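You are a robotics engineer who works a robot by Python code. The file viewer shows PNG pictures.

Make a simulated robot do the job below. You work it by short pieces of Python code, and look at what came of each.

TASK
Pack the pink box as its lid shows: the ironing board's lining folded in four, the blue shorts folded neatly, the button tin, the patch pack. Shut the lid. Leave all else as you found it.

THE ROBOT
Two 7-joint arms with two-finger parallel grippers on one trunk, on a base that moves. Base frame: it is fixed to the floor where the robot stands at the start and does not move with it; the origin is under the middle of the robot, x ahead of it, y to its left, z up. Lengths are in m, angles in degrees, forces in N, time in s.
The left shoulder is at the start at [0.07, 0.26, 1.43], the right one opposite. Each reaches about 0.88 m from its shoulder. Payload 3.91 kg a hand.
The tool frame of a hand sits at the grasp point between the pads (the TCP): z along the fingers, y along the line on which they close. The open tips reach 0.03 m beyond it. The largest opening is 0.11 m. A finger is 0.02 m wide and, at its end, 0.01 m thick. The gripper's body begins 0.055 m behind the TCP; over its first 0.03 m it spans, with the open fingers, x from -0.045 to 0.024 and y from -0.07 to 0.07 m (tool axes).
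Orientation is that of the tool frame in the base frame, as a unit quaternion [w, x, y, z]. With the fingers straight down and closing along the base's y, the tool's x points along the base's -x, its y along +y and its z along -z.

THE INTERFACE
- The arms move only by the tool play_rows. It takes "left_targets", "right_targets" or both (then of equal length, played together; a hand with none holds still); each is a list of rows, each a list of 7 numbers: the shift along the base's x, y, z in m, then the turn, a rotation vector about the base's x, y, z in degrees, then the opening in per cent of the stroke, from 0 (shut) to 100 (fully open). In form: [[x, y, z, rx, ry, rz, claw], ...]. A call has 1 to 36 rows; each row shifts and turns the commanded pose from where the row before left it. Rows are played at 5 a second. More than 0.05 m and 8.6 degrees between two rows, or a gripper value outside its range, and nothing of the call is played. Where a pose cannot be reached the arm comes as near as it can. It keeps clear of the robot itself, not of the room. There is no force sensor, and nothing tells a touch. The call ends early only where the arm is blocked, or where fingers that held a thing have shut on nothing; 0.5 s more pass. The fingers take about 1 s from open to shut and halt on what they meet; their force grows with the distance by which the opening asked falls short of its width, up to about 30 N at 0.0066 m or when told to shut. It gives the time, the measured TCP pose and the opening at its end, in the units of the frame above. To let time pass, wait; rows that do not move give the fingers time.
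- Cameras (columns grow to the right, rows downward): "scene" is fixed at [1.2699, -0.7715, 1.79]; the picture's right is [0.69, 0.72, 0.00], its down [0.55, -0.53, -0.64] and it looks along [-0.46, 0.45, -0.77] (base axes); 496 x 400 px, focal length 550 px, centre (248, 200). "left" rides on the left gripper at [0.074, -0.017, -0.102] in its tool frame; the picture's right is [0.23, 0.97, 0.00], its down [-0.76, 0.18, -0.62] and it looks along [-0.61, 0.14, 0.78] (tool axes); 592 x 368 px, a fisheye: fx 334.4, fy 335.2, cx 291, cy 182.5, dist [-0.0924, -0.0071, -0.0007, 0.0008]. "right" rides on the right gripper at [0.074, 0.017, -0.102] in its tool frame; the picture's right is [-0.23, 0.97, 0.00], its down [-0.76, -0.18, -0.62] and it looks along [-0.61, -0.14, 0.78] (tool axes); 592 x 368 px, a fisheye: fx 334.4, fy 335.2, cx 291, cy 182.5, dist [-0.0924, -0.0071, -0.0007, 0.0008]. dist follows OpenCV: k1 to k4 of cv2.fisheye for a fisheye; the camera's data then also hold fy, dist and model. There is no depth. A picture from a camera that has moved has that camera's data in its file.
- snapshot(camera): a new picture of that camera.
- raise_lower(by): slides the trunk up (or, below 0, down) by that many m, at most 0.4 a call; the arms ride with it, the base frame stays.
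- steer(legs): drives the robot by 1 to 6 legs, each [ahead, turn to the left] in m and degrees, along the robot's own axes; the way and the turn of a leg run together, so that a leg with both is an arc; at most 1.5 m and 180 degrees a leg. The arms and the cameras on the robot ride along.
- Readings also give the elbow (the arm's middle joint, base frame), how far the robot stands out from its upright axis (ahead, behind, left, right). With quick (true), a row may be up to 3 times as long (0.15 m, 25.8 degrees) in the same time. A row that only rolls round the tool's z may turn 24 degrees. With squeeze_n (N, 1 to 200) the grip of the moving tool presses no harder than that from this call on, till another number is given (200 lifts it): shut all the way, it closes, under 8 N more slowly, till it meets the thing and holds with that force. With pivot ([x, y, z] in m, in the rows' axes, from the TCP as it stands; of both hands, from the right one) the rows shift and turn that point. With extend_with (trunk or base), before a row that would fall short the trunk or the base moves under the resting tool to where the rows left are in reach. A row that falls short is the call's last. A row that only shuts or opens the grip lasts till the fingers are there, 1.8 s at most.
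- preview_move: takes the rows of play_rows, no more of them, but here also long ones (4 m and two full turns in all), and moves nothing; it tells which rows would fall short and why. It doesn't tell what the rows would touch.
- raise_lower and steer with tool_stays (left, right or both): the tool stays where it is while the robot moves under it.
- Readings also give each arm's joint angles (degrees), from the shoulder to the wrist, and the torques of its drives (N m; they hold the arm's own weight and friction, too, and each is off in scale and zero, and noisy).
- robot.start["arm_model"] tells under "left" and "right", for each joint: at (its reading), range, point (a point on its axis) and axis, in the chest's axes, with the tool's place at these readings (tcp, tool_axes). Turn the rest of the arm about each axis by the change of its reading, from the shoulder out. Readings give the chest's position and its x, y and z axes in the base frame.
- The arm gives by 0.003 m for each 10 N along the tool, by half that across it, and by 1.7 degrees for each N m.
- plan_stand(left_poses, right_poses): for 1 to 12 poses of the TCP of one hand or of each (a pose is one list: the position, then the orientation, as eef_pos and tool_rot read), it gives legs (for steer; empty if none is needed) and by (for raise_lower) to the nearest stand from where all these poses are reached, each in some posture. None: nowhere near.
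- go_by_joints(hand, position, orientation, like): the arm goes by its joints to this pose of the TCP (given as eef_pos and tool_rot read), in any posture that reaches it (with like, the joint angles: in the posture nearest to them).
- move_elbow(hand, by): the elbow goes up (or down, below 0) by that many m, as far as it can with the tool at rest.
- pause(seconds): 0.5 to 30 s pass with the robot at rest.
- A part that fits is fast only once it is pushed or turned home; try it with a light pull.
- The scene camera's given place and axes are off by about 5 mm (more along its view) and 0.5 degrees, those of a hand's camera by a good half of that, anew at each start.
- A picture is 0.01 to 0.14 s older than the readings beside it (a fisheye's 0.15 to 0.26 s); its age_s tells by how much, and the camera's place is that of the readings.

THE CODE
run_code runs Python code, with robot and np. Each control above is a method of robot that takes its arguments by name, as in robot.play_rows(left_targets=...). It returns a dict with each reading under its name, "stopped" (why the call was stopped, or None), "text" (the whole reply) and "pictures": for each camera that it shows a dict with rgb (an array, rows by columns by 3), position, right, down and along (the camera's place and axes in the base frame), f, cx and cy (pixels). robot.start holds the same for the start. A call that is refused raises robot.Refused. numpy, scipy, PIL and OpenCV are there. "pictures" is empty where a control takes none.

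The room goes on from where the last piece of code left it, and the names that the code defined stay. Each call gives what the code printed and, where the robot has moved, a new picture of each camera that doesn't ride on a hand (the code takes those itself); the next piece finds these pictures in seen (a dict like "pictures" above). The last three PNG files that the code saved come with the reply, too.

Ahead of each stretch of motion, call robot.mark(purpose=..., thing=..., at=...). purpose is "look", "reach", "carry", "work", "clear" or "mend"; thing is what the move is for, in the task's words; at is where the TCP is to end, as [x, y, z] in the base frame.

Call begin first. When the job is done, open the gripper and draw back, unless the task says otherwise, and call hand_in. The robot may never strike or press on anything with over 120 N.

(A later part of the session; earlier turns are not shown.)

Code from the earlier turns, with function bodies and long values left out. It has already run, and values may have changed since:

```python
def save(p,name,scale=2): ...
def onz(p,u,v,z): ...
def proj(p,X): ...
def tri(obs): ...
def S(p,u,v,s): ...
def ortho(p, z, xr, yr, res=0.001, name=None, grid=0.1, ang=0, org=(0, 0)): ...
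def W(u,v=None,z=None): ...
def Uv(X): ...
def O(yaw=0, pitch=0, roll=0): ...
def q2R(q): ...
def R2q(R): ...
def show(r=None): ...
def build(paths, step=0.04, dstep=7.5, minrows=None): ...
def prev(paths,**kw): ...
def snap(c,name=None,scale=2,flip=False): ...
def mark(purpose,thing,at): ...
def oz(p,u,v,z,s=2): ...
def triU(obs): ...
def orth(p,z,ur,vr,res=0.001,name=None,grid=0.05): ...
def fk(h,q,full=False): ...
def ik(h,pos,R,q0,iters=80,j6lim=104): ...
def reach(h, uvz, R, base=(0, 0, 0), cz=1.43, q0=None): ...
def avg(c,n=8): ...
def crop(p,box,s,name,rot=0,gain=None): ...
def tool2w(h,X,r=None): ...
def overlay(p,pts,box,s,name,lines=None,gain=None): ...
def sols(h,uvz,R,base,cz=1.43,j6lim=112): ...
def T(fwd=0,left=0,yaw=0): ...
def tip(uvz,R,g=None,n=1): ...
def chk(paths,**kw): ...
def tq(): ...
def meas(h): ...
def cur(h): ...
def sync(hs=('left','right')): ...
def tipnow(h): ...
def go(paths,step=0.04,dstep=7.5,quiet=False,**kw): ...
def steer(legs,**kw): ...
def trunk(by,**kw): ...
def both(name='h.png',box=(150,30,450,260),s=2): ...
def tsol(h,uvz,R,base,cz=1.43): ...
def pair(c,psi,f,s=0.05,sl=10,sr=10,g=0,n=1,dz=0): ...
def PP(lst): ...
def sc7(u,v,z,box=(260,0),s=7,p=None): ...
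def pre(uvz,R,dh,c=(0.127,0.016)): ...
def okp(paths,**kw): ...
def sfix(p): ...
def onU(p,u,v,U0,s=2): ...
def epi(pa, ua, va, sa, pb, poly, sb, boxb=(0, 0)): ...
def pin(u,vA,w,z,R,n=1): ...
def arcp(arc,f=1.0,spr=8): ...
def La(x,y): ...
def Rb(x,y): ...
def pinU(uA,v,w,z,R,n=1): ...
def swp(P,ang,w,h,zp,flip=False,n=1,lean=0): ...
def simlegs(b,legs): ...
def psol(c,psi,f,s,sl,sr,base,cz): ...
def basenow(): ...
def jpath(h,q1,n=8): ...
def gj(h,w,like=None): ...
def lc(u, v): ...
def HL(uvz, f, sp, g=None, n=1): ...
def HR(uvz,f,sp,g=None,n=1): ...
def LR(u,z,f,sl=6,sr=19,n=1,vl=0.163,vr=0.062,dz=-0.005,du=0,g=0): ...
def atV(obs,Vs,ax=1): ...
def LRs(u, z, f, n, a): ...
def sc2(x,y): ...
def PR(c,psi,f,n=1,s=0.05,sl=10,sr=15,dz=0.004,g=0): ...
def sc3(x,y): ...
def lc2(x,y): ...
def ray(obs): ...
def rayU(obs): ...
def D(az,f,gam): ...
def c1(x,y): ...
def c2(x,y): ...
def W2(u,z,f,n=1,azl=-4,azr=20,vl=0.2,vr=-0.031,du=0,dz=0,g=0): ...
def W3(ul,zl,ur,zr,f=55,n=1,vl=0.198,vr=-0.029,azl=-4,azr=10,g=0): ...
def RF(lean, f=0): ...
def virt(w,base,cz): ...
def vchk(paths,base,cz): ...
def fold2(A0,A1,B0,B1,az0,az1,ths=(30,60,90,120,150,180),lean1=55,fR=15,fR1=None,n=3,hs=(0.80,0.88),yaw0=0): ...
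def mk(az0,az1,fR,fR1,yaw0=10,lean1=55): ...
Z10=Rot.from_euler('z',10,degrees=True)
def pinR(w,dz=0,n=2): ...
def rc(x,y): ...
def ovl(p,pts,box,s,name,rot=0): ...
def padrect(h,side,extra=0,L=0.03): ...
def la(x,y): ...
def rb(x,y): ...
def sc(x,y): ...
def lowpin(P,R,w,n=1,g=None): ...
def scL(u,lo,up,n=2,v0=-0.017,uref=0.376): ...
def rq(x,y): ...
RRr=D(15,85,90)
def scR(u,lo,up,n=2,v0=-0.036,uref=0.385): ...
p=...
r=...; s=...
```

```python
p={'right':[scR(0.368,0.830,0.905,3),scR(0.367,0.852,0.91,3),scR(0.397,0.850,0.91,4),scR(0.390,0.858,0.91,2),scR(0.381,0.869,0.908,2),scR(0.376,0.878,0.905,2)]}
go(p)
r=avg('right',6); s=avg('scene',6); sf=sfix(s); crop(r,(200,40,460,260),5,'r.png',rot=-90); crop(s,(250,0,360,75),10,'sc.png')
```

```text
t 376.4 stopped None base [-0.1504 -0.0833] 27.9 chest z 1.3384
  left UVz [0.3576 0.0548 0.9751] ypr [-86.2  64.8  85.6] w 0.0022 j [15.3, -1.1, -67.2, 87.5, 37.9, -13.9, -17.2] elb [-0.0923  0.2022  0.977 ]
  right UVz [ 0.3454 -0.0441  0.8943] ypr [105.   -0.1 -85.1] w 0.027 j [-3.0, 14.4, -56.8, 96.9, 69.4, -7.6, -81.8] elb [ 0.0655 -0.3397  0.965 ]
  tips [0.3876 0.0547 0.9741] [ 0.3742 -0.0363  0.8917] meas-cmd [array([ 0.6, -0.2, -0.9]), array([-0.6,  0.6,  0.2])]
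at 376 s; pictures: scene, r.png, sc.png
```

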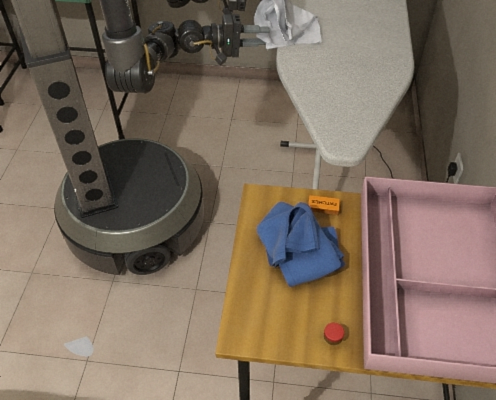

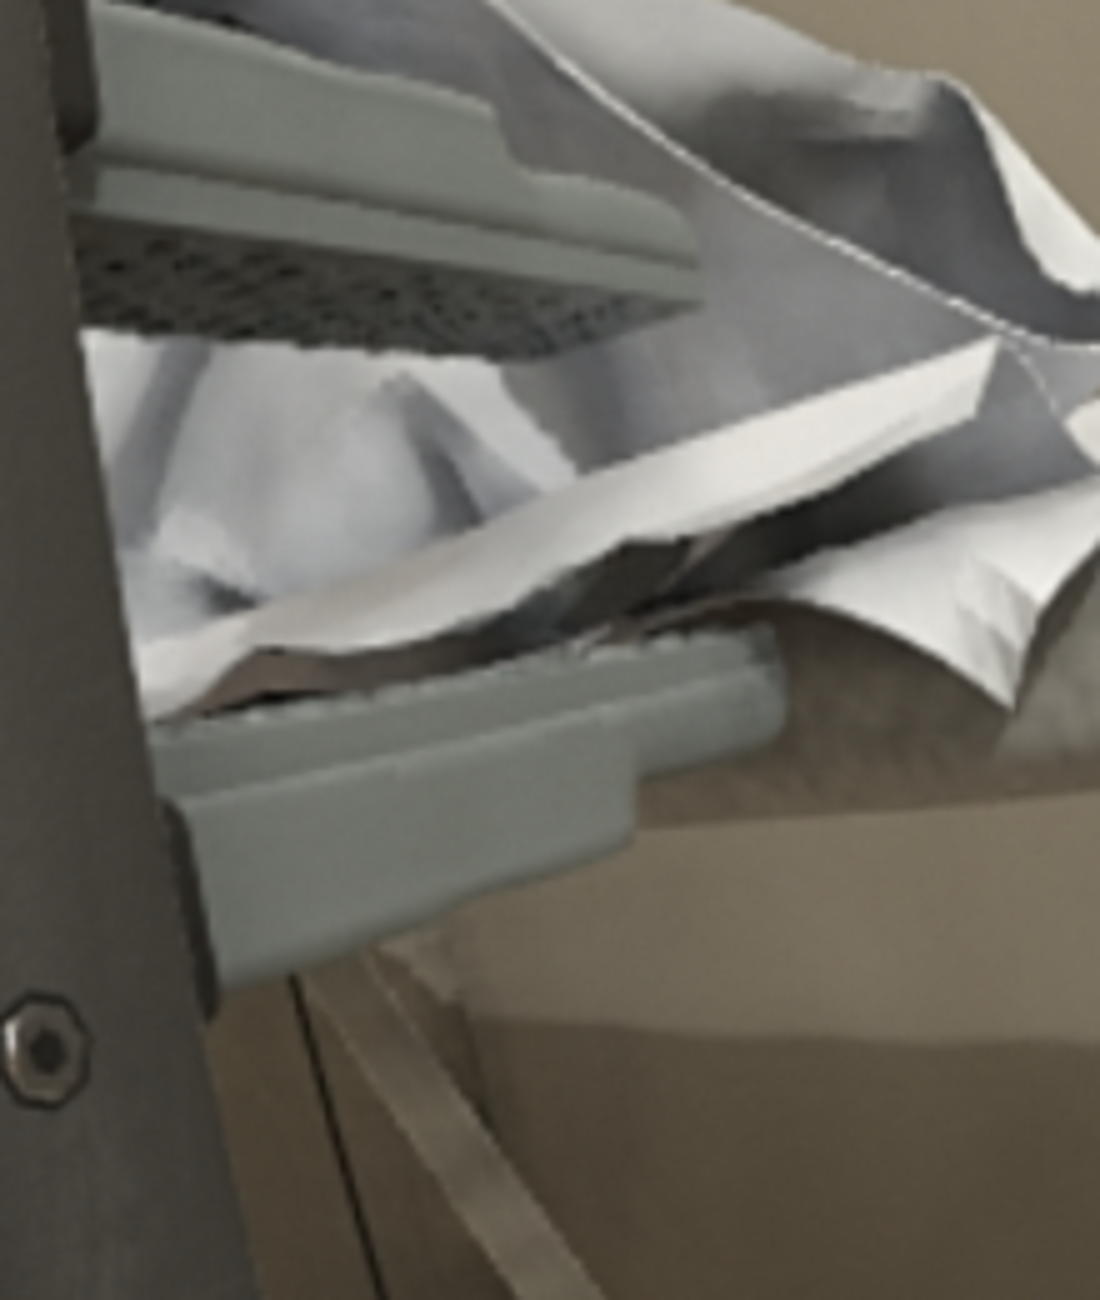

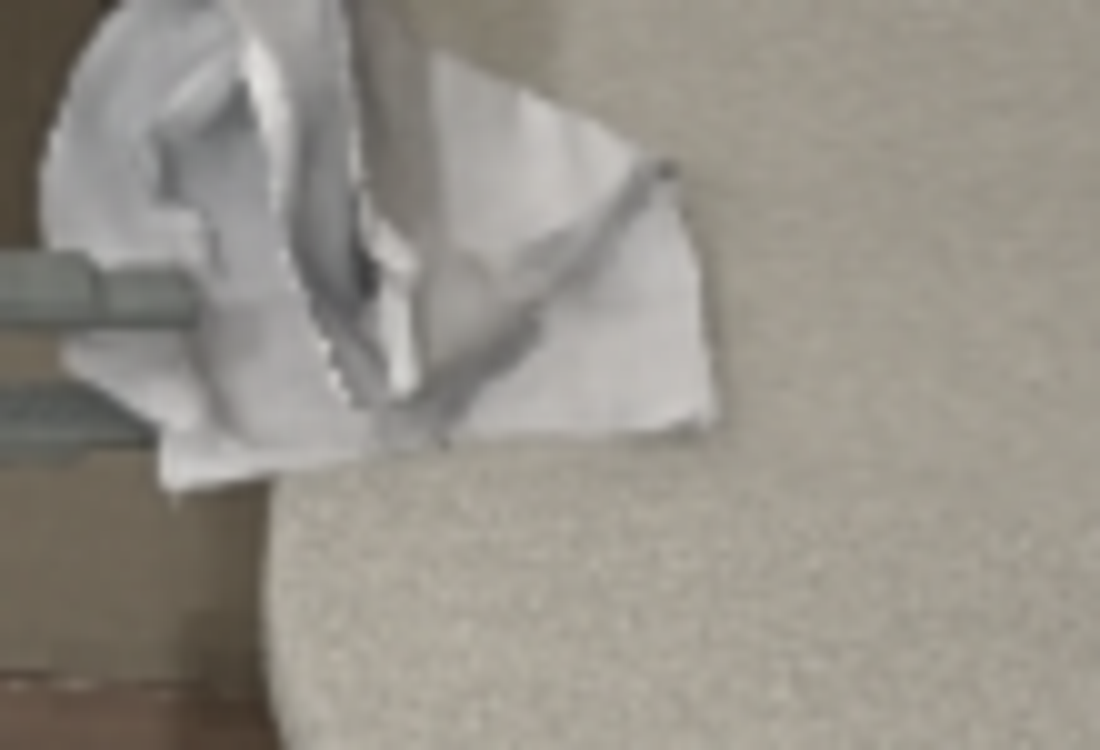

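```python
p={'right':[scR(0.376,0.864,0.90,2),scR(0.386,0.864,0.90,2),scR(0.386,0.876,0.90,2)]}
go(p,quiet=True)
r=avg('right',6); crop(r,(200,40,460,260),5,'r.png',rot=-90)
```

```text
at 378 s; pictures: scene, r.png
```

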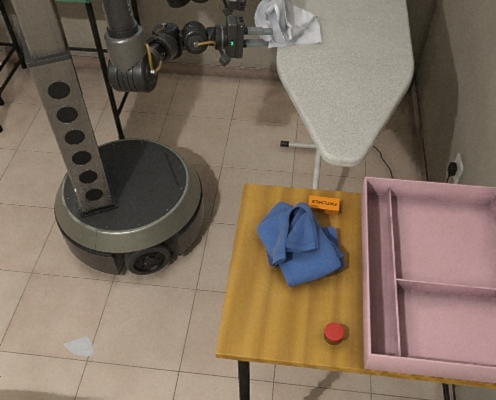

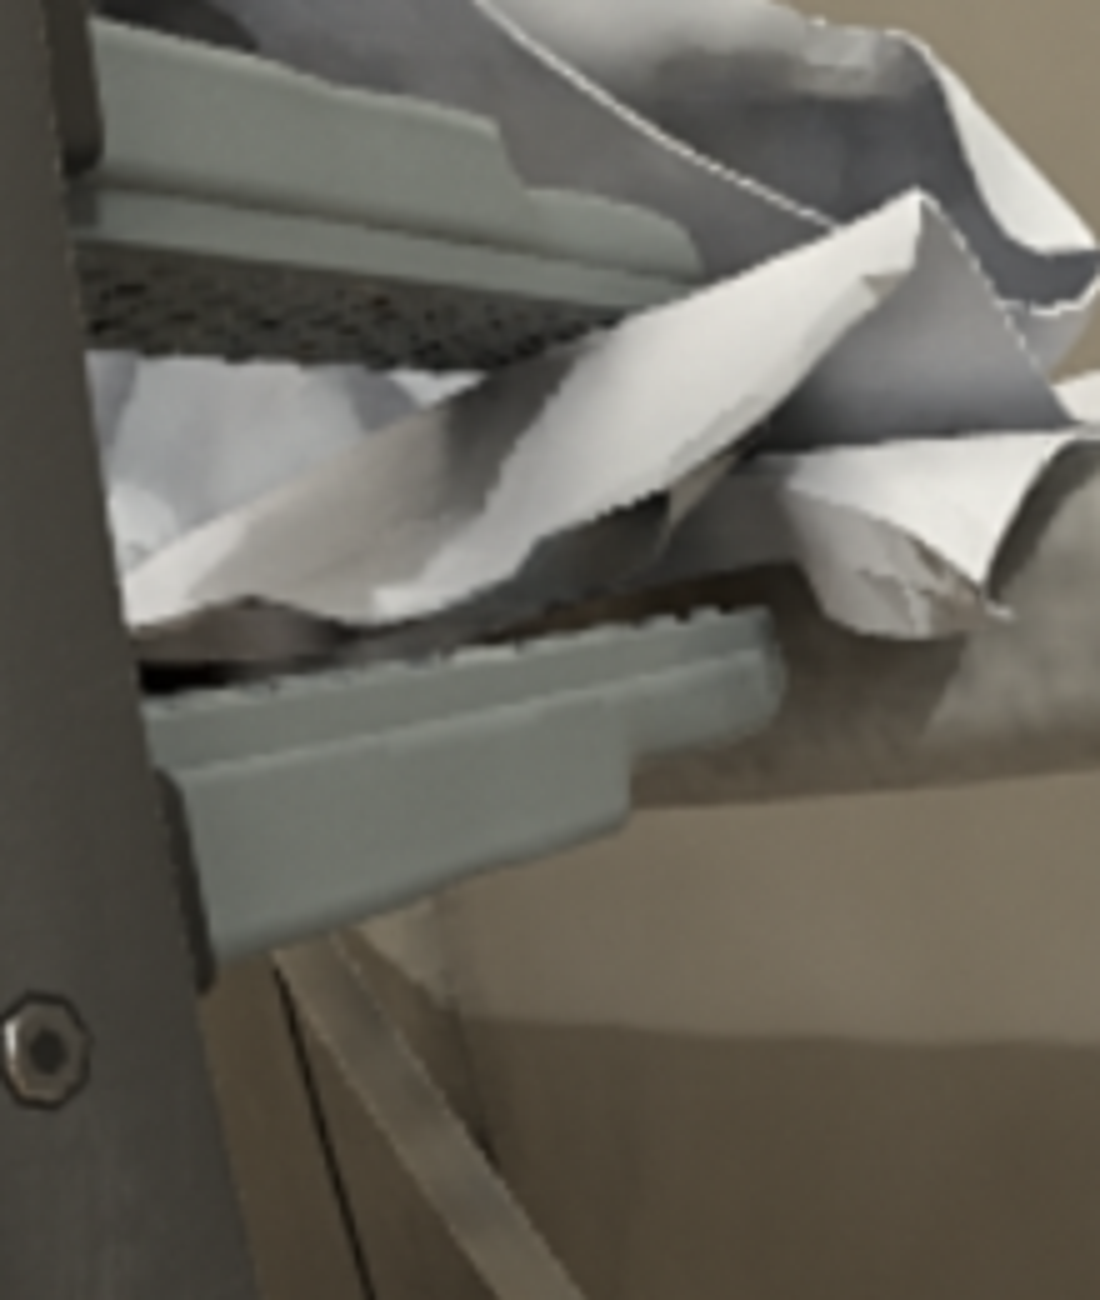

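```python
p={'right':[scR(0.385,0.880,0.890,2),scR(0.384,0.884,0.884,3),scR(0.384,0.884,0.884,3),scR(0.378,0.91,0.91,3)]}
go(p)
r=avg('right',6); s=avg('scene',6); sf=sfix(s); crop(r,(200,0,460,260),4,'r.png',rot=-90); crop(s,(250,0,360,75),10,'sc.png')
```

```text
t 381.1 stopped None base [-0.1504 -0.0833] 27.9 chest z 1.3388
  left UVz [0.3575 0.0549 0.975 ] ypr [-86.2  64.8  85.6] w 0.0022 j [15.3, -1.1, -67.2, 87.5, 37.9, -13.9, -17.1] elb [-0.0923  0.2022  0.978 ]
  right UVz [ 0.3485 -0.0437  0.9127] ypr [105.   -0.1 -84.9] w 0.0022 j [-2.3, 15.2, -57.3, 100.9, 70.3, -9.7, -85.0] elb [ 0.0708 -0.3428  0.967 ]
  tips [0.3875 0.0548 0.974 ] [ 0.3774 -0.036   0.91  ] meas-cmd [array([ 0.5, -0.1, -1. ]), array([-0.6,  0.7,  0.1])]
at 381 s; pictures: scene, r.png, sc.png
```

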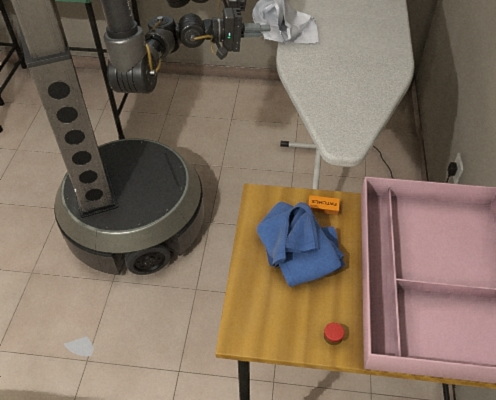

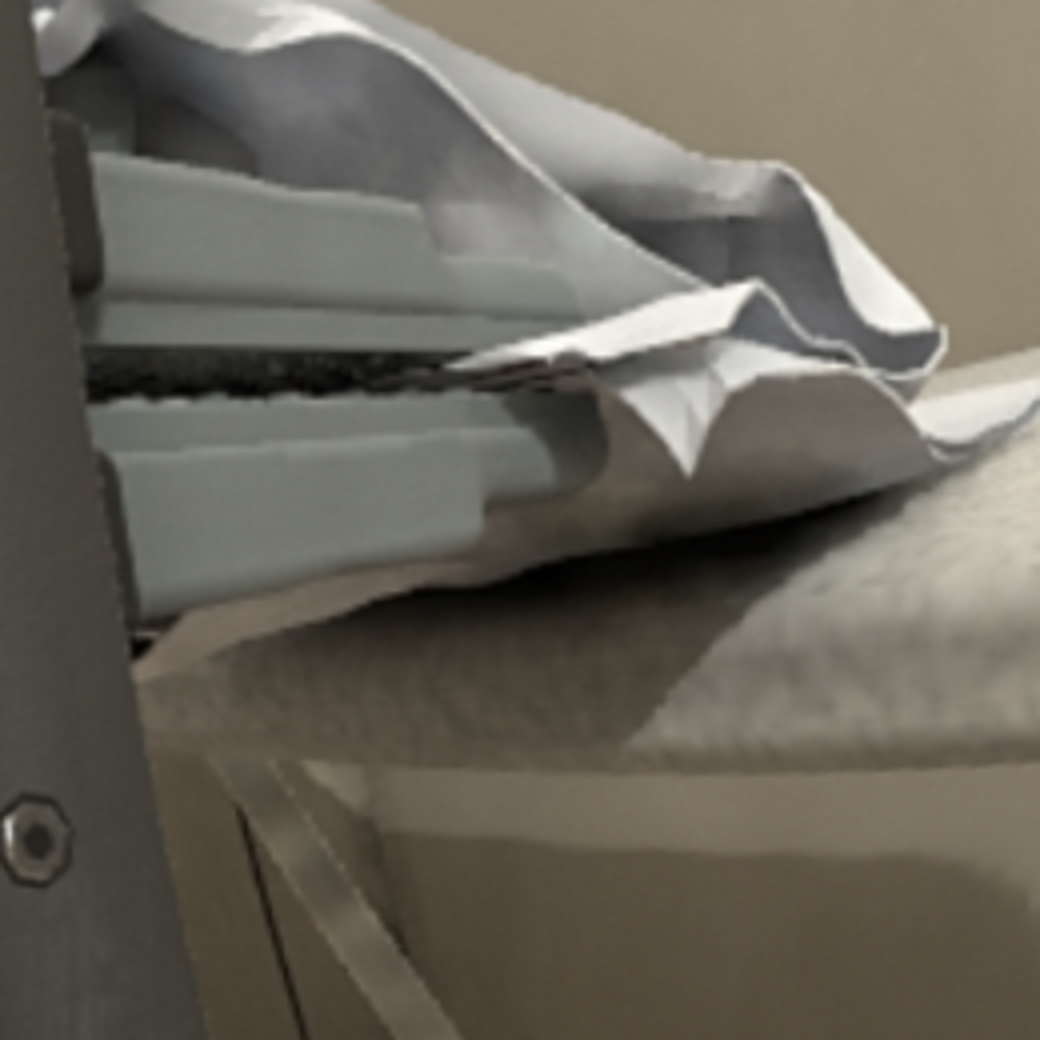

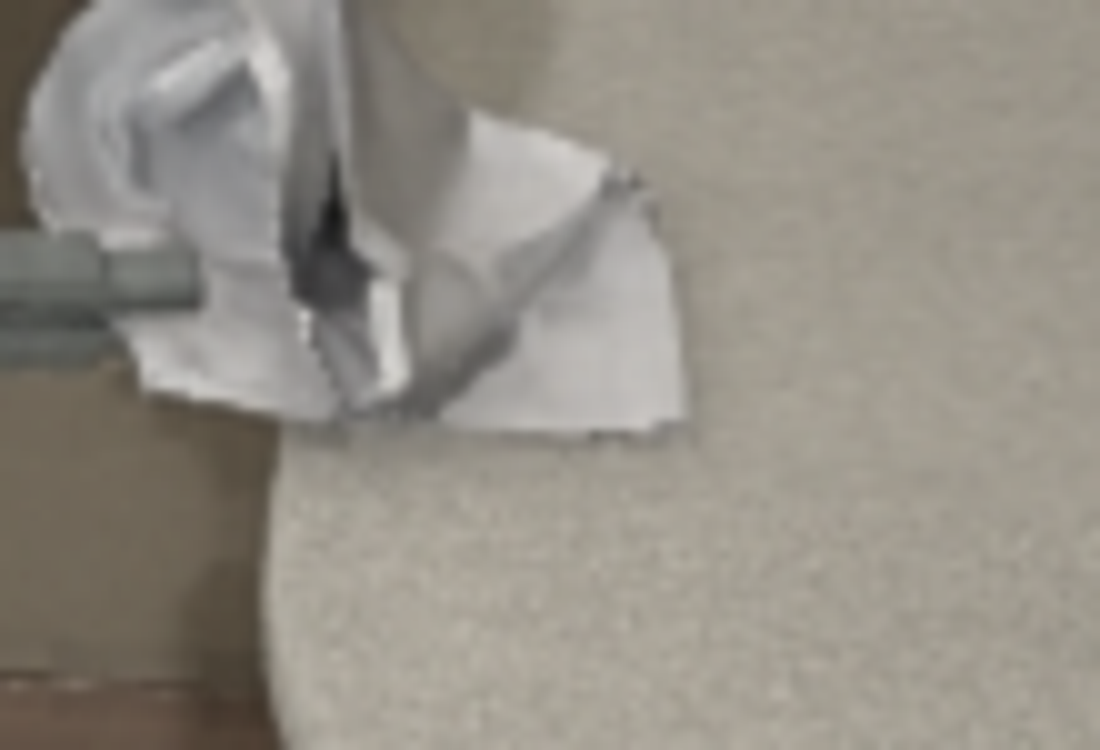

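```python
mark('mend',"ironing board's lining",(0.44,0.14,1.08))
p={'left':[tip((0.40,0.10,1.0),D(2,86,25),0,4),tip((0.435,0.128,1.05),D(4,82,65),0,4),tip((0.47,0.138,1.08),D(4,76,90),0,4)],
   'right':[tip((0.392,-0.04,0.965),D(15,84,90),0),tip((0.435,-0.04,1.04),D(15,81,90),0),tip((0.47,-0.04,1.08),D(15,76,90),0)]}
if chk(p):
    go(p)
    l=avg('left',4); r=avg('right',4); s=avg('scene',6); sf=sfix(s); save(l,'l.png',2); save(r,'r.png',2); crop(s,(250,0,360,75),10,'sc.png')
```

```text
17 rows: every row is in reach
t 385.5 stopped None base [-0.1504 -0.0833] 27.9 chest z 1.3391
  left UVz [0.4412 0.1352 1.0869] ypr [ 94.    0.3 -76. ] w 0.0022 j [25.8, -7.7, -46.2, 94.4, 24.1, -44.7, 91.2] elb [-0.0128  0.2026  1.014 ]
  right UVz [ 0.4407 -0.0468  1.0879] ypr [104.8  -0.2 -76.3] w 0.0022 j [8.9, 5.9, -33.9, 128.3, 68.3, -45.7, -125.0] elb [ 0.1188 -0.258   0.97  ]
  tips [0.4703 0.1372 1.0796] [ 0.4689 -0.0393  1.0808] meas-cmd [array([ 0.3, -0.8, -0.4]), array([-1.2,  0.8,  0.6])]
at 386 s; pictures: scene, l.png, r.png, sc.png
```

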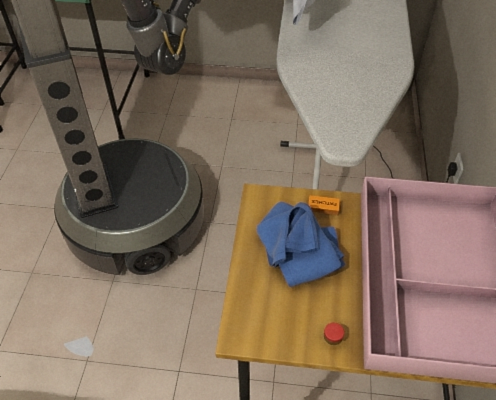

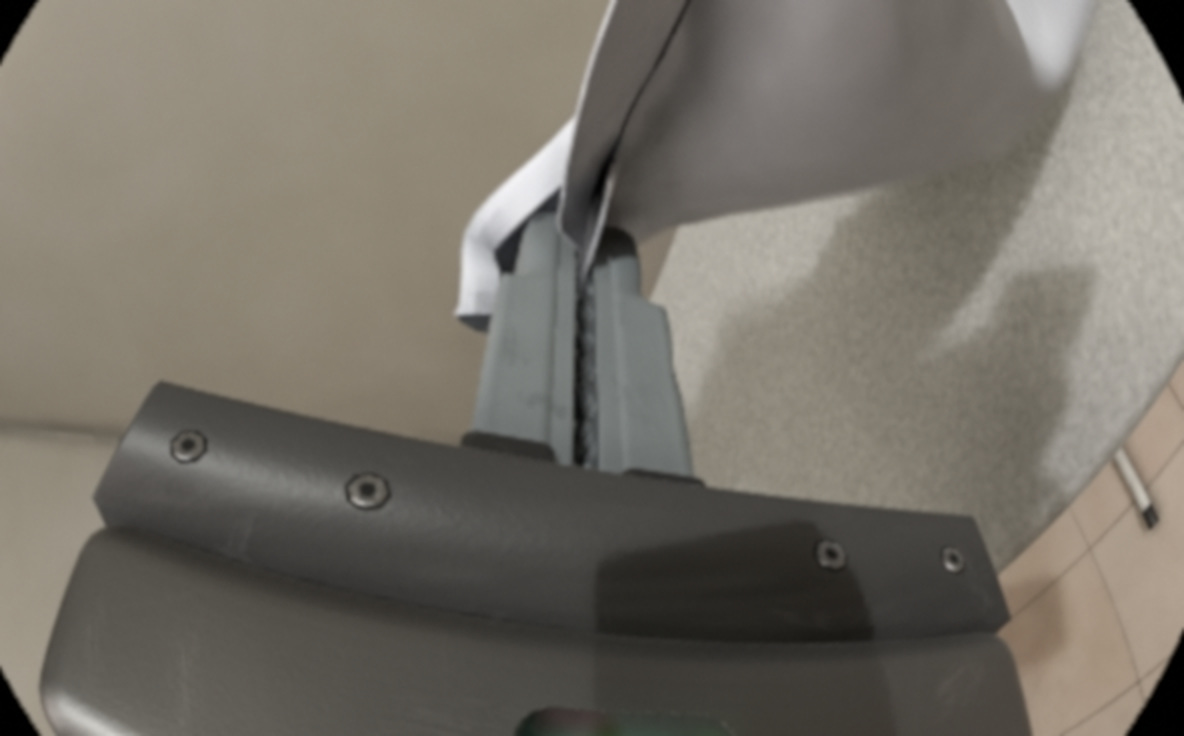

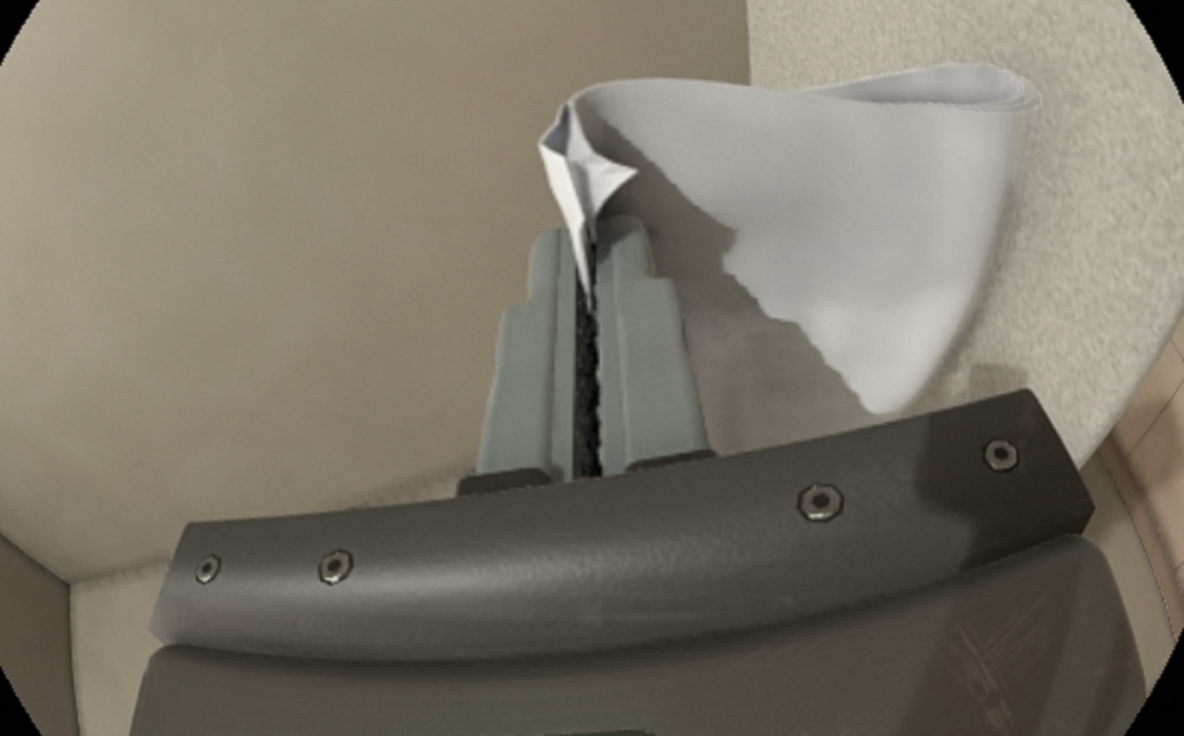

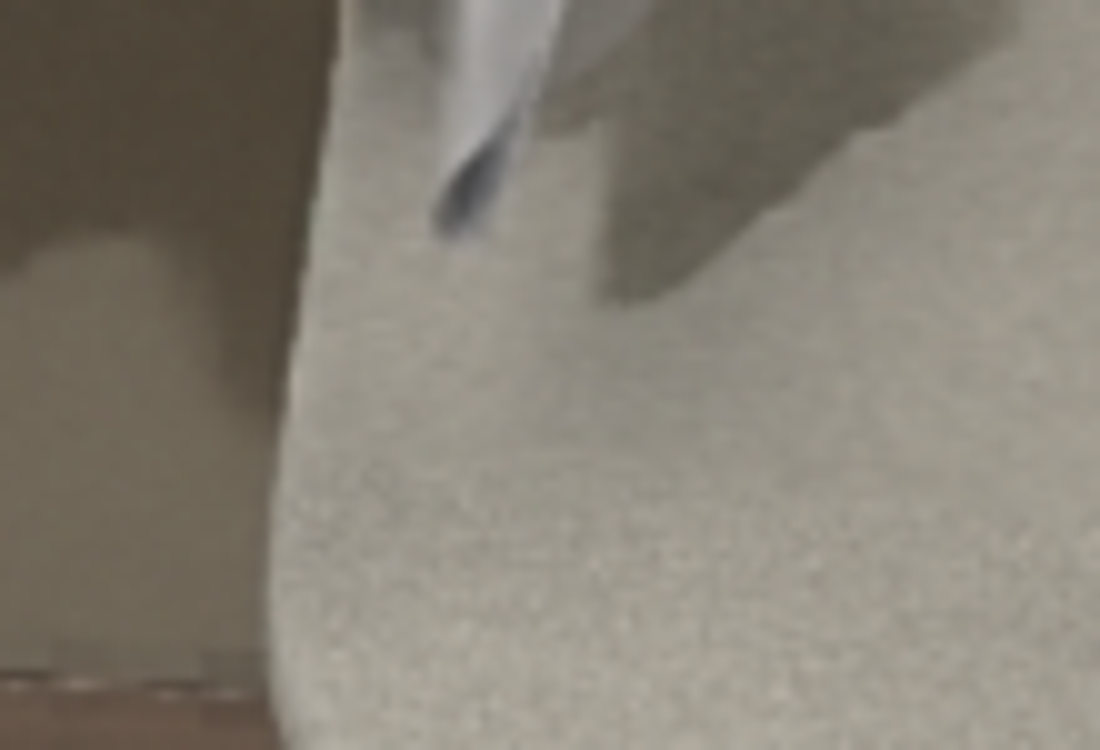

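```python
def two(u,z,f,n=2,vl=0.143,vr=-0.042,azl=5,azr=14,g=0,du=0): return tip((u+du,vl,z),D(azl,f,90),g,n),tip((u,vr,z),D(azr,f,90),g,n)
ws=[two(0.52,1.085,72,3),two(0.565,1.07,68,3),two(0.56,1.04,68,3),two(0.53,1.005,70),two(0.49,0.97,72),two(0.45,0.94,76),two(0.41,0.913,81,3),two(0.376,0.895,85,4,azl=8,du=-0.004)]
p={'left':[w[0] for w in ws],'right':[w[1] for w in ws]}
if chk(p):
    go(p)
    l=avg('left',4); r=avg('right',4); s=avg('scene',6); sf=sfix(s); save(l,'l.png',2); save(r,'r.png',2); crop(s,(250,0,360,75),10,'sc.png')
```

```text
22 rows: every row is in reach
t 393.3 stopped None base [-0.1504 -0.0833] 27.9 chest z 1.3393
  left UVz [0.3417 0.138  0.8974] ypr [ 98.    0.2 -84.9] w 0.0022 j [7.2, -0.9, -51.1, 80.0, 30.4, -3.6, 96.7] elb [-0.1349  0.1868  0.967 ]
  right UVz [ 0.3459 -0.0476  0.898 ] ypr [103.8  -0.  -85.3] w 0.0022 j [-10.9, 7.4, -40.6, 99.4, 55.1, -1.4, -87.9] elb [ 0.0053 -0.3262  0.964 ]
  tips [0.3712 0.1422 0.8947] [ 0.375  -0.0405  0.8955] meas-cmd [array([-0.7, -0.9, -0.2]), array([-1.1,  1.6,  0.4])]
at 393 s; pictures: scene, l.png, r.png, sc.png
```

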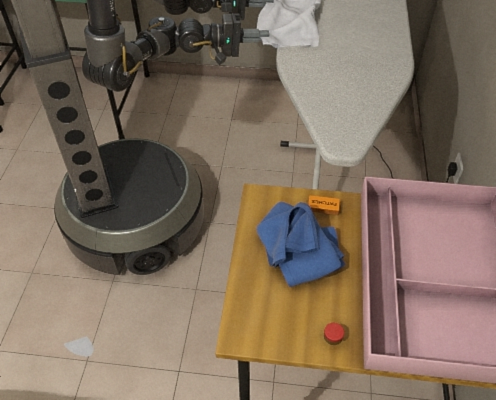

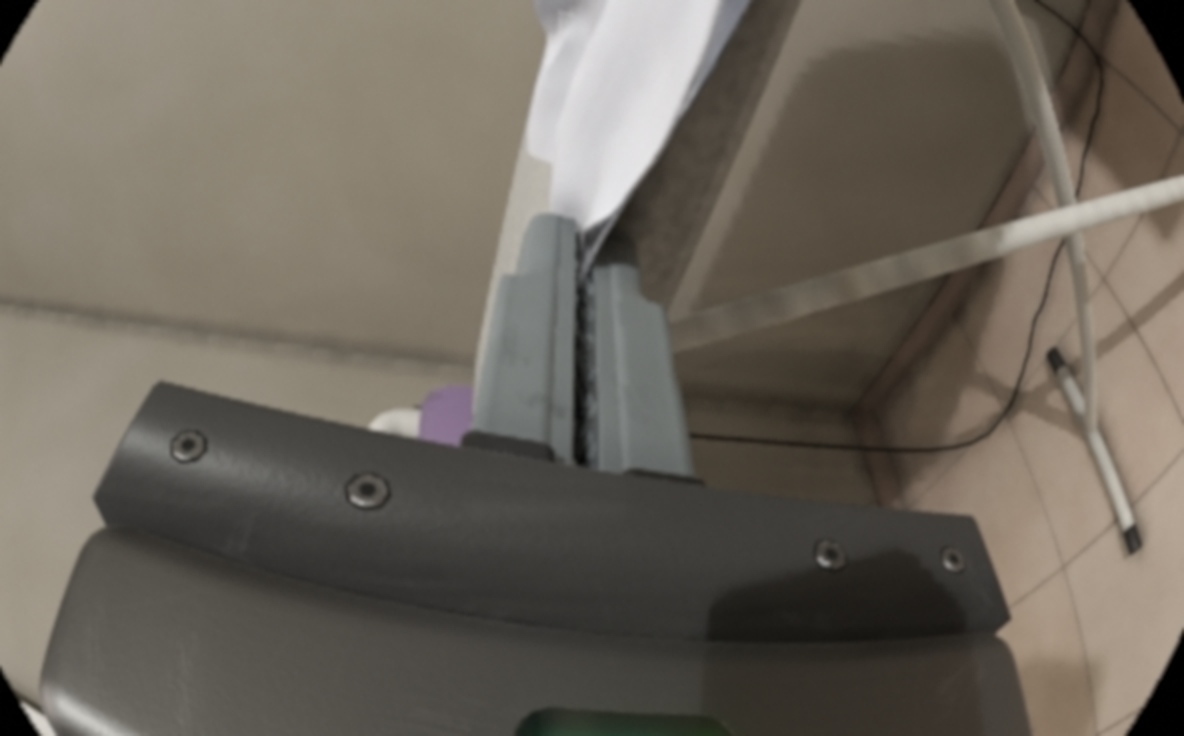

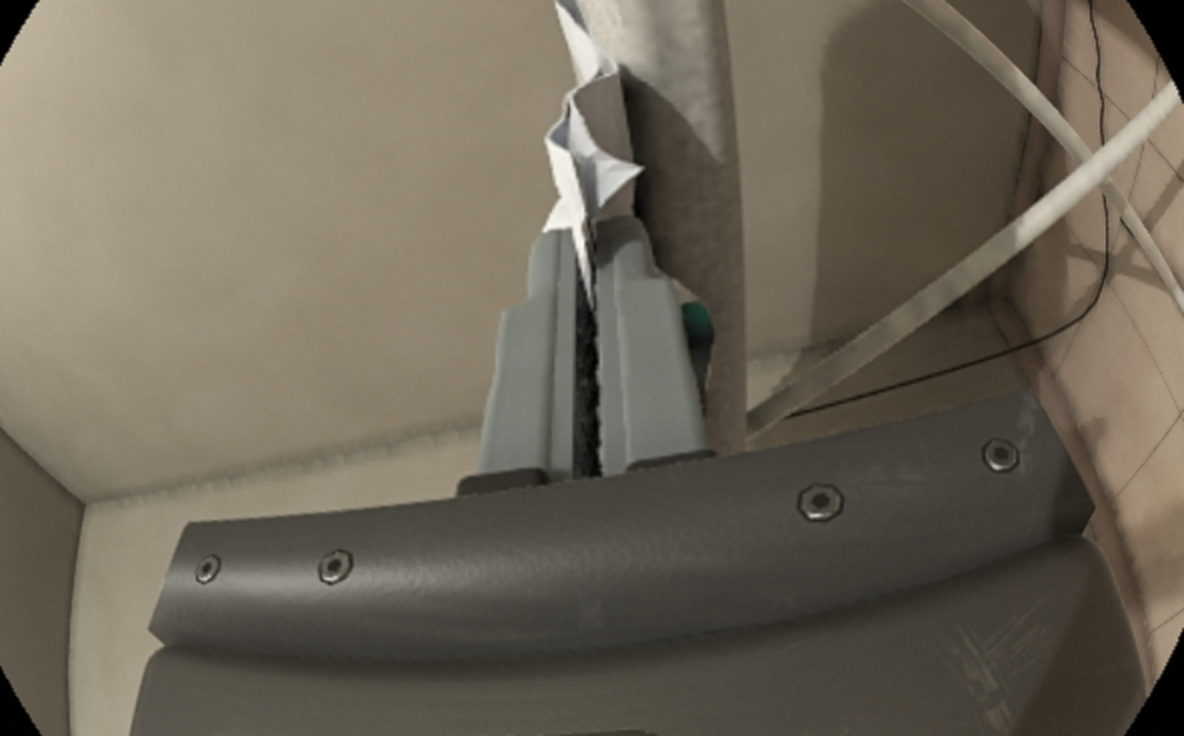

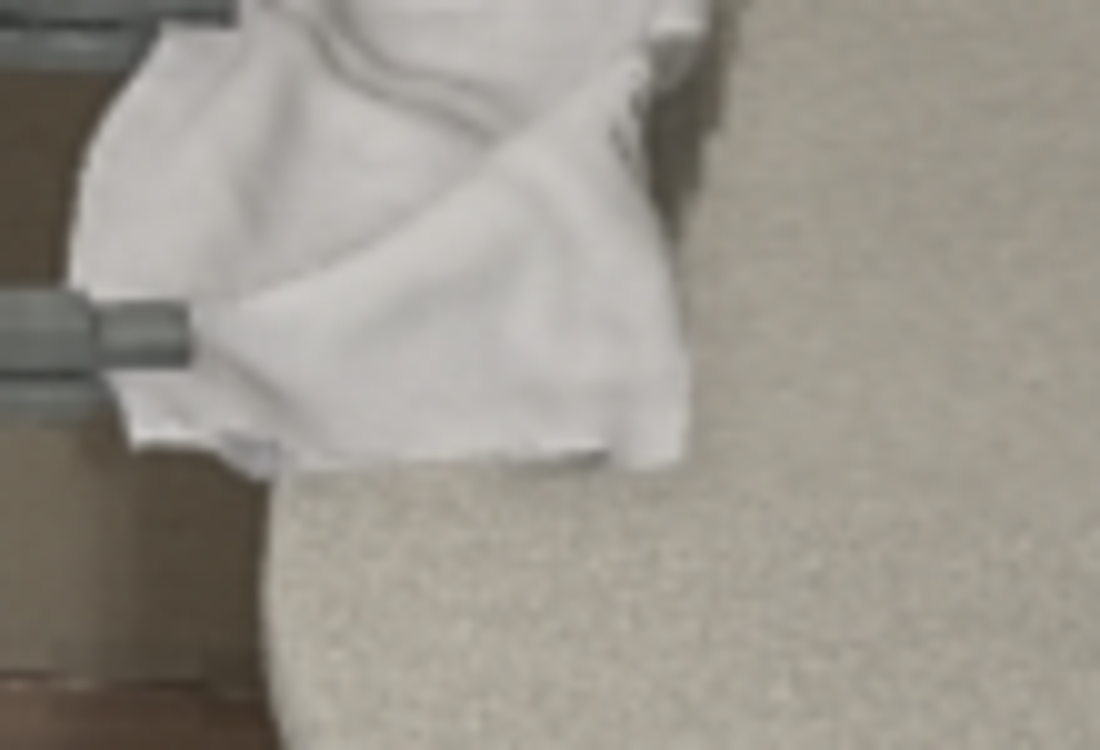

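```python
mark('reach',"ironing board's lining",(0.49,0.19,0.97))
p={'right':[tip((0.376,-0.042,0.888),D(14,83,90),25,3),tip((0.374,-0.043,0.872),D(15,80,90),55,2),tip((0.33,-0.055,0.868),D(20,78,90),65,3),tip((0.335,-0.06,0.93),D(25,68,90),60,2),tip((0.42,-0.03,0.985),D(30,55,80),50,2),tip((0.50,0.08,0.985),Z10*RF(10,30),45,2),tip((0.52,0.175,0.975),Z10*RF(3,24),40,2)]}
if chk(p):
    go({'right':p['right'][:5]},quiet=True); r1=avg('right',3)
    go({'right':p['right'][5:]})
    r=avg('right',4); s=avg('scene',6); sf=sfix(s); orth(r1,0.885,(0.30,0.60),(-0.12,0.26),0.0005,'or.png'); save(r,'r.png',2); crop(s,(250,0,360,75),10,'sc.png')
```

```text
30 rows: right hand would fall short: row 17, 18, 19, 20, 21, 22, 23, 24, 25, 26, 27, 28, 29, 30 (row 17: the arm would meet the robot's body; short by 0.008 m and 6.0 degrees; another posture of the arm reaches the last pose; with extend_with the robot looks for a place from which the rows are in reach)
at 393 s; pictures: scene
```

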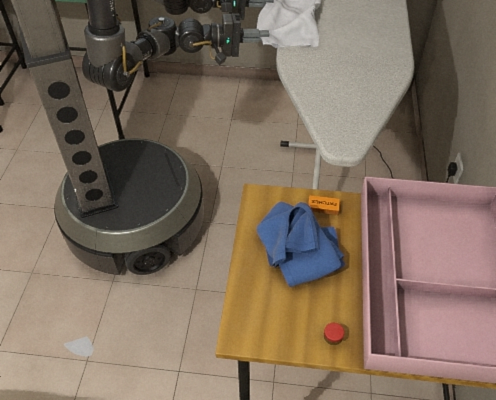

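```python
head=[tip((0.376,-0.042,0.888),D(14,83,90),25,3),tip((0.374,-0.043,0.872),D(15,80,90),55,2),tip((0.33,-0.06,0.868),D(24,78,90),65,3)]
cands={'a':[tip((0.335,-0.075,0.93),D(38,70,80),60,2),tip((0.43,-0.06,0.98),D(48,55,40),50,2),tip((0.50,0.06,0.98),D(40,35,-20),45,2),tip((0.52,0.175,0.96),Z10*RF(3,22),40,2)],
'b':[tip((0.335,-0.08,0.93),D(45,72,90),60,2),tip((0.43,-0.06,0.98),D(60,55,50),50,2),tip((0.49,0.05,0.975),D(60,38,-30),45,2),tip((0.52,0.175,0.96),Z10*RF(3,22),40,2)],
'c':[tip((0.335,-0.075,0.93),D(30,68,90),60,2),tip((0.41,-0.06,0.975),D(30,55,90),50,2),tip((0.47,0.03,0.97),D(45,35,60),45,2),tip((0.50,0.12,0.96),D(40,24,0),45,2),tip((0.52,0.175,0.96),Z10*RF(3,22),40,2)]}
for k,v in cands.items(): print(k,okp({'right':head+v})[1][:230])
```

```text
a every row is in reach
b every row is in reach
c every row is in reach
at 393 s; pictures: scene
```

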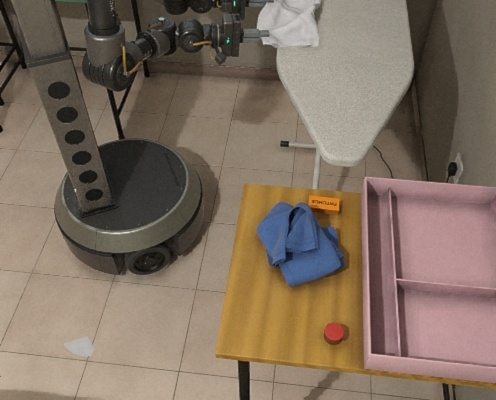

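```python
v=cands['c']
go({'right':head+v[:2]},quiet=True); r1=avg('right',3)
go({'right':v[2:]})
r=avg('right',4); s=avg('scene',6); sf=sfix(s); save(r1,'r1.png',2); save(r,'r.png',2); crop(s,(250,0,360,75),10,'sc.png')
```

```text
t 402.1 stopped None base [-0.1504 -0.0833] 27.9 chest z 1.3392
  left UVz [0.3422 0.1378 0.8971] ypr [ 98.    0.2 -84.8] w 0.0022 j [7.3, -0.9, -51.1, 79.8, 30.4, -3.6, 96.7] elb [-0.1342  0.1876  0.967 ]
  right UVz [0.508  0.173  0.9882] ypr [ 9.2 21.9  2.9] w 0.0455 j [47.4, -13.6, -27.2, 56.6, 49.6, -86.1, -2.0] elb [ 0.2407 -0.0526  1.113 ]
  tips [0.3718 0.142  0.8944] [0.5188 0.1763 0.9604] meas-cmd [array([-0.2, -1. , -0.5]), array([-1.2,  1.4,  0.4])]
at 402 s; pictures: scene, r1.png, r.png, sc.png
```

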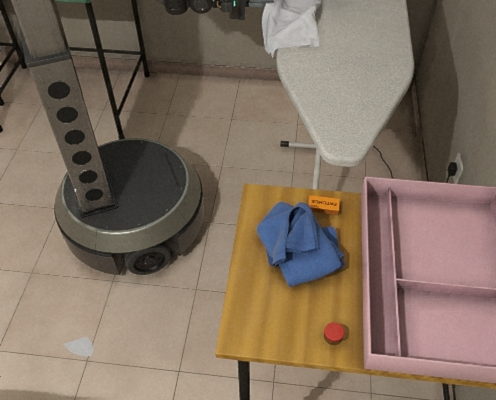

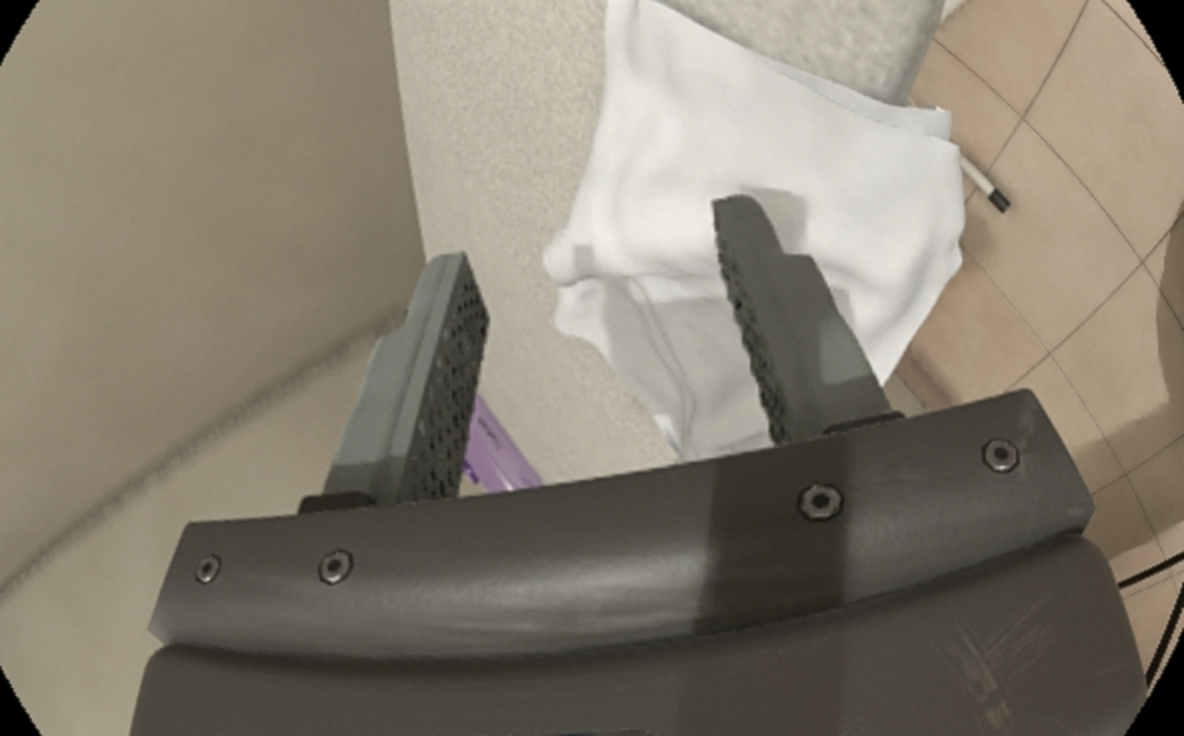

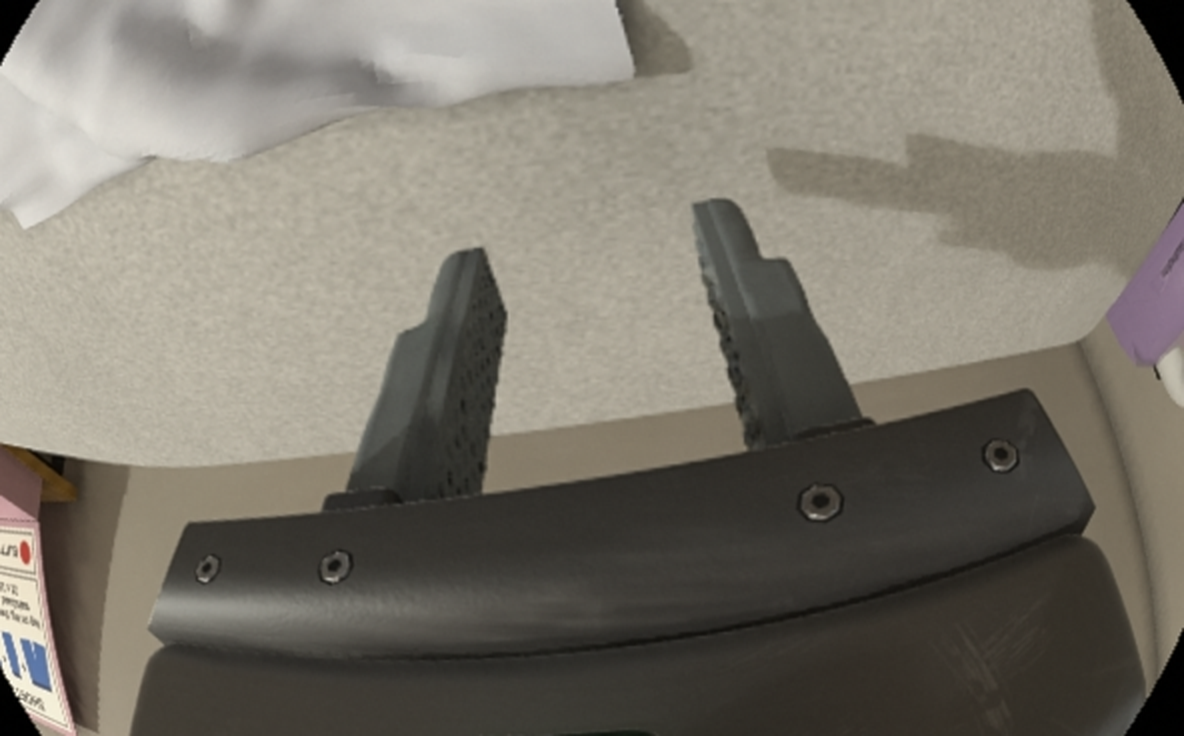

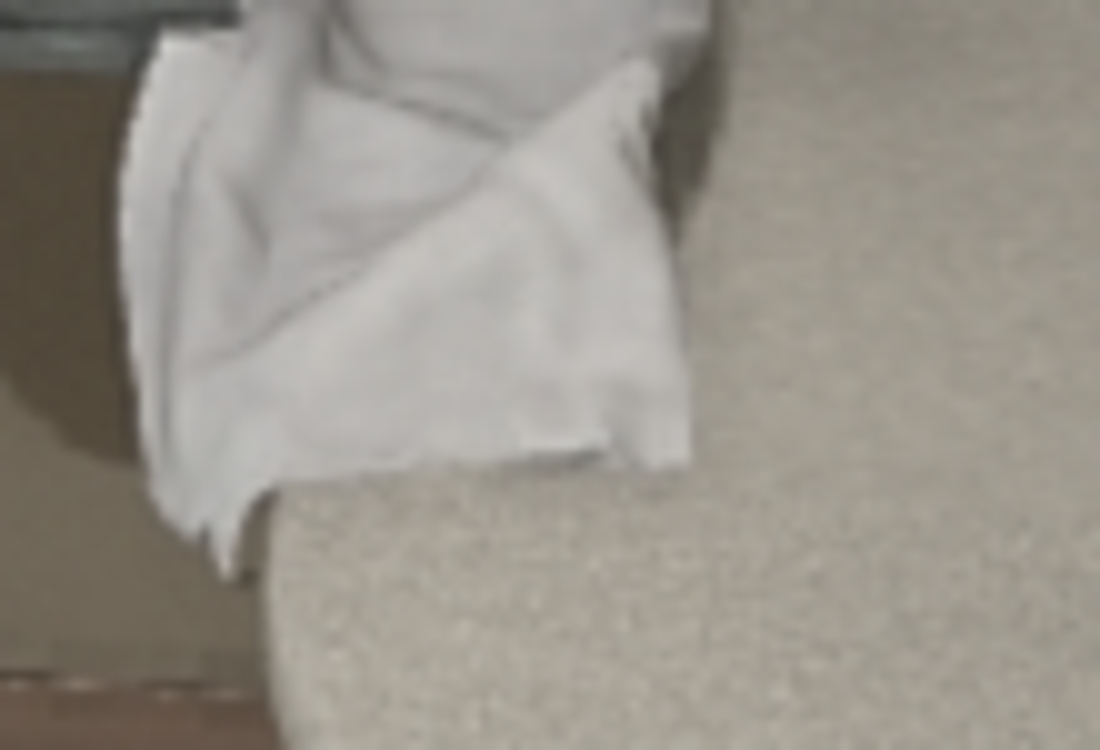

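```python
print('far left',[oz(r,633,78,z) for z in(0.885,0.895,0.905)],triU([S(r,633,78,2),S(r1,668,428,2)]))
l=avg('left',4); print(triU([S(r,633,78,2),S(l,528,152,2)]))
print('far right',triU([S(r,25,230,2),sc(690,465)]),oz(r,25,230,0.885))
print('kink',triU([S(r1,548,262,2),sc(645,58)]))
print('near right',triU([S(r1,948,110,2),sc(232,580)]),triU([S(r1,958,150,2),sc(195,540)]))
orth(r1,0.885,(0.30,0.60),(-0.12,0.26),0.0005,'or.png'); orth(r,0.885,(0.40,0.60),(-0.12,0.26),0.0005,'or2.png'); save(l,'l.png',2)
```

```text
far left [array([0.522, 0.202, 0.885]), array([0.515, 0.2  , 0.895]), array([0.5079, 0.198 , 0.905 ])] (array([0.449 , 0.1873, 0.9104]), [0.0451, 0.0451])
(array([0.5133, 0.197 , 0.8995]), [0.0025, 0.0025])
far right (array([ 0.5189, -0.0599,  0.8809]), [0.0024, 0.0024]) [ 0.5188 -0.0552  0.885 ]
kink (array([0.4953, 0.086 , 0.9186]), [0.0005, 0.0005])
near right (array([ 0.3896, -0.0754,  0.842 ]), [0.0004, 0.0004]) (array([ 0.378 , -0.0709,  0.8514]), [0.0001, 0.0001])
at 402 s; pictures: or.png, or2.png, l.png
```

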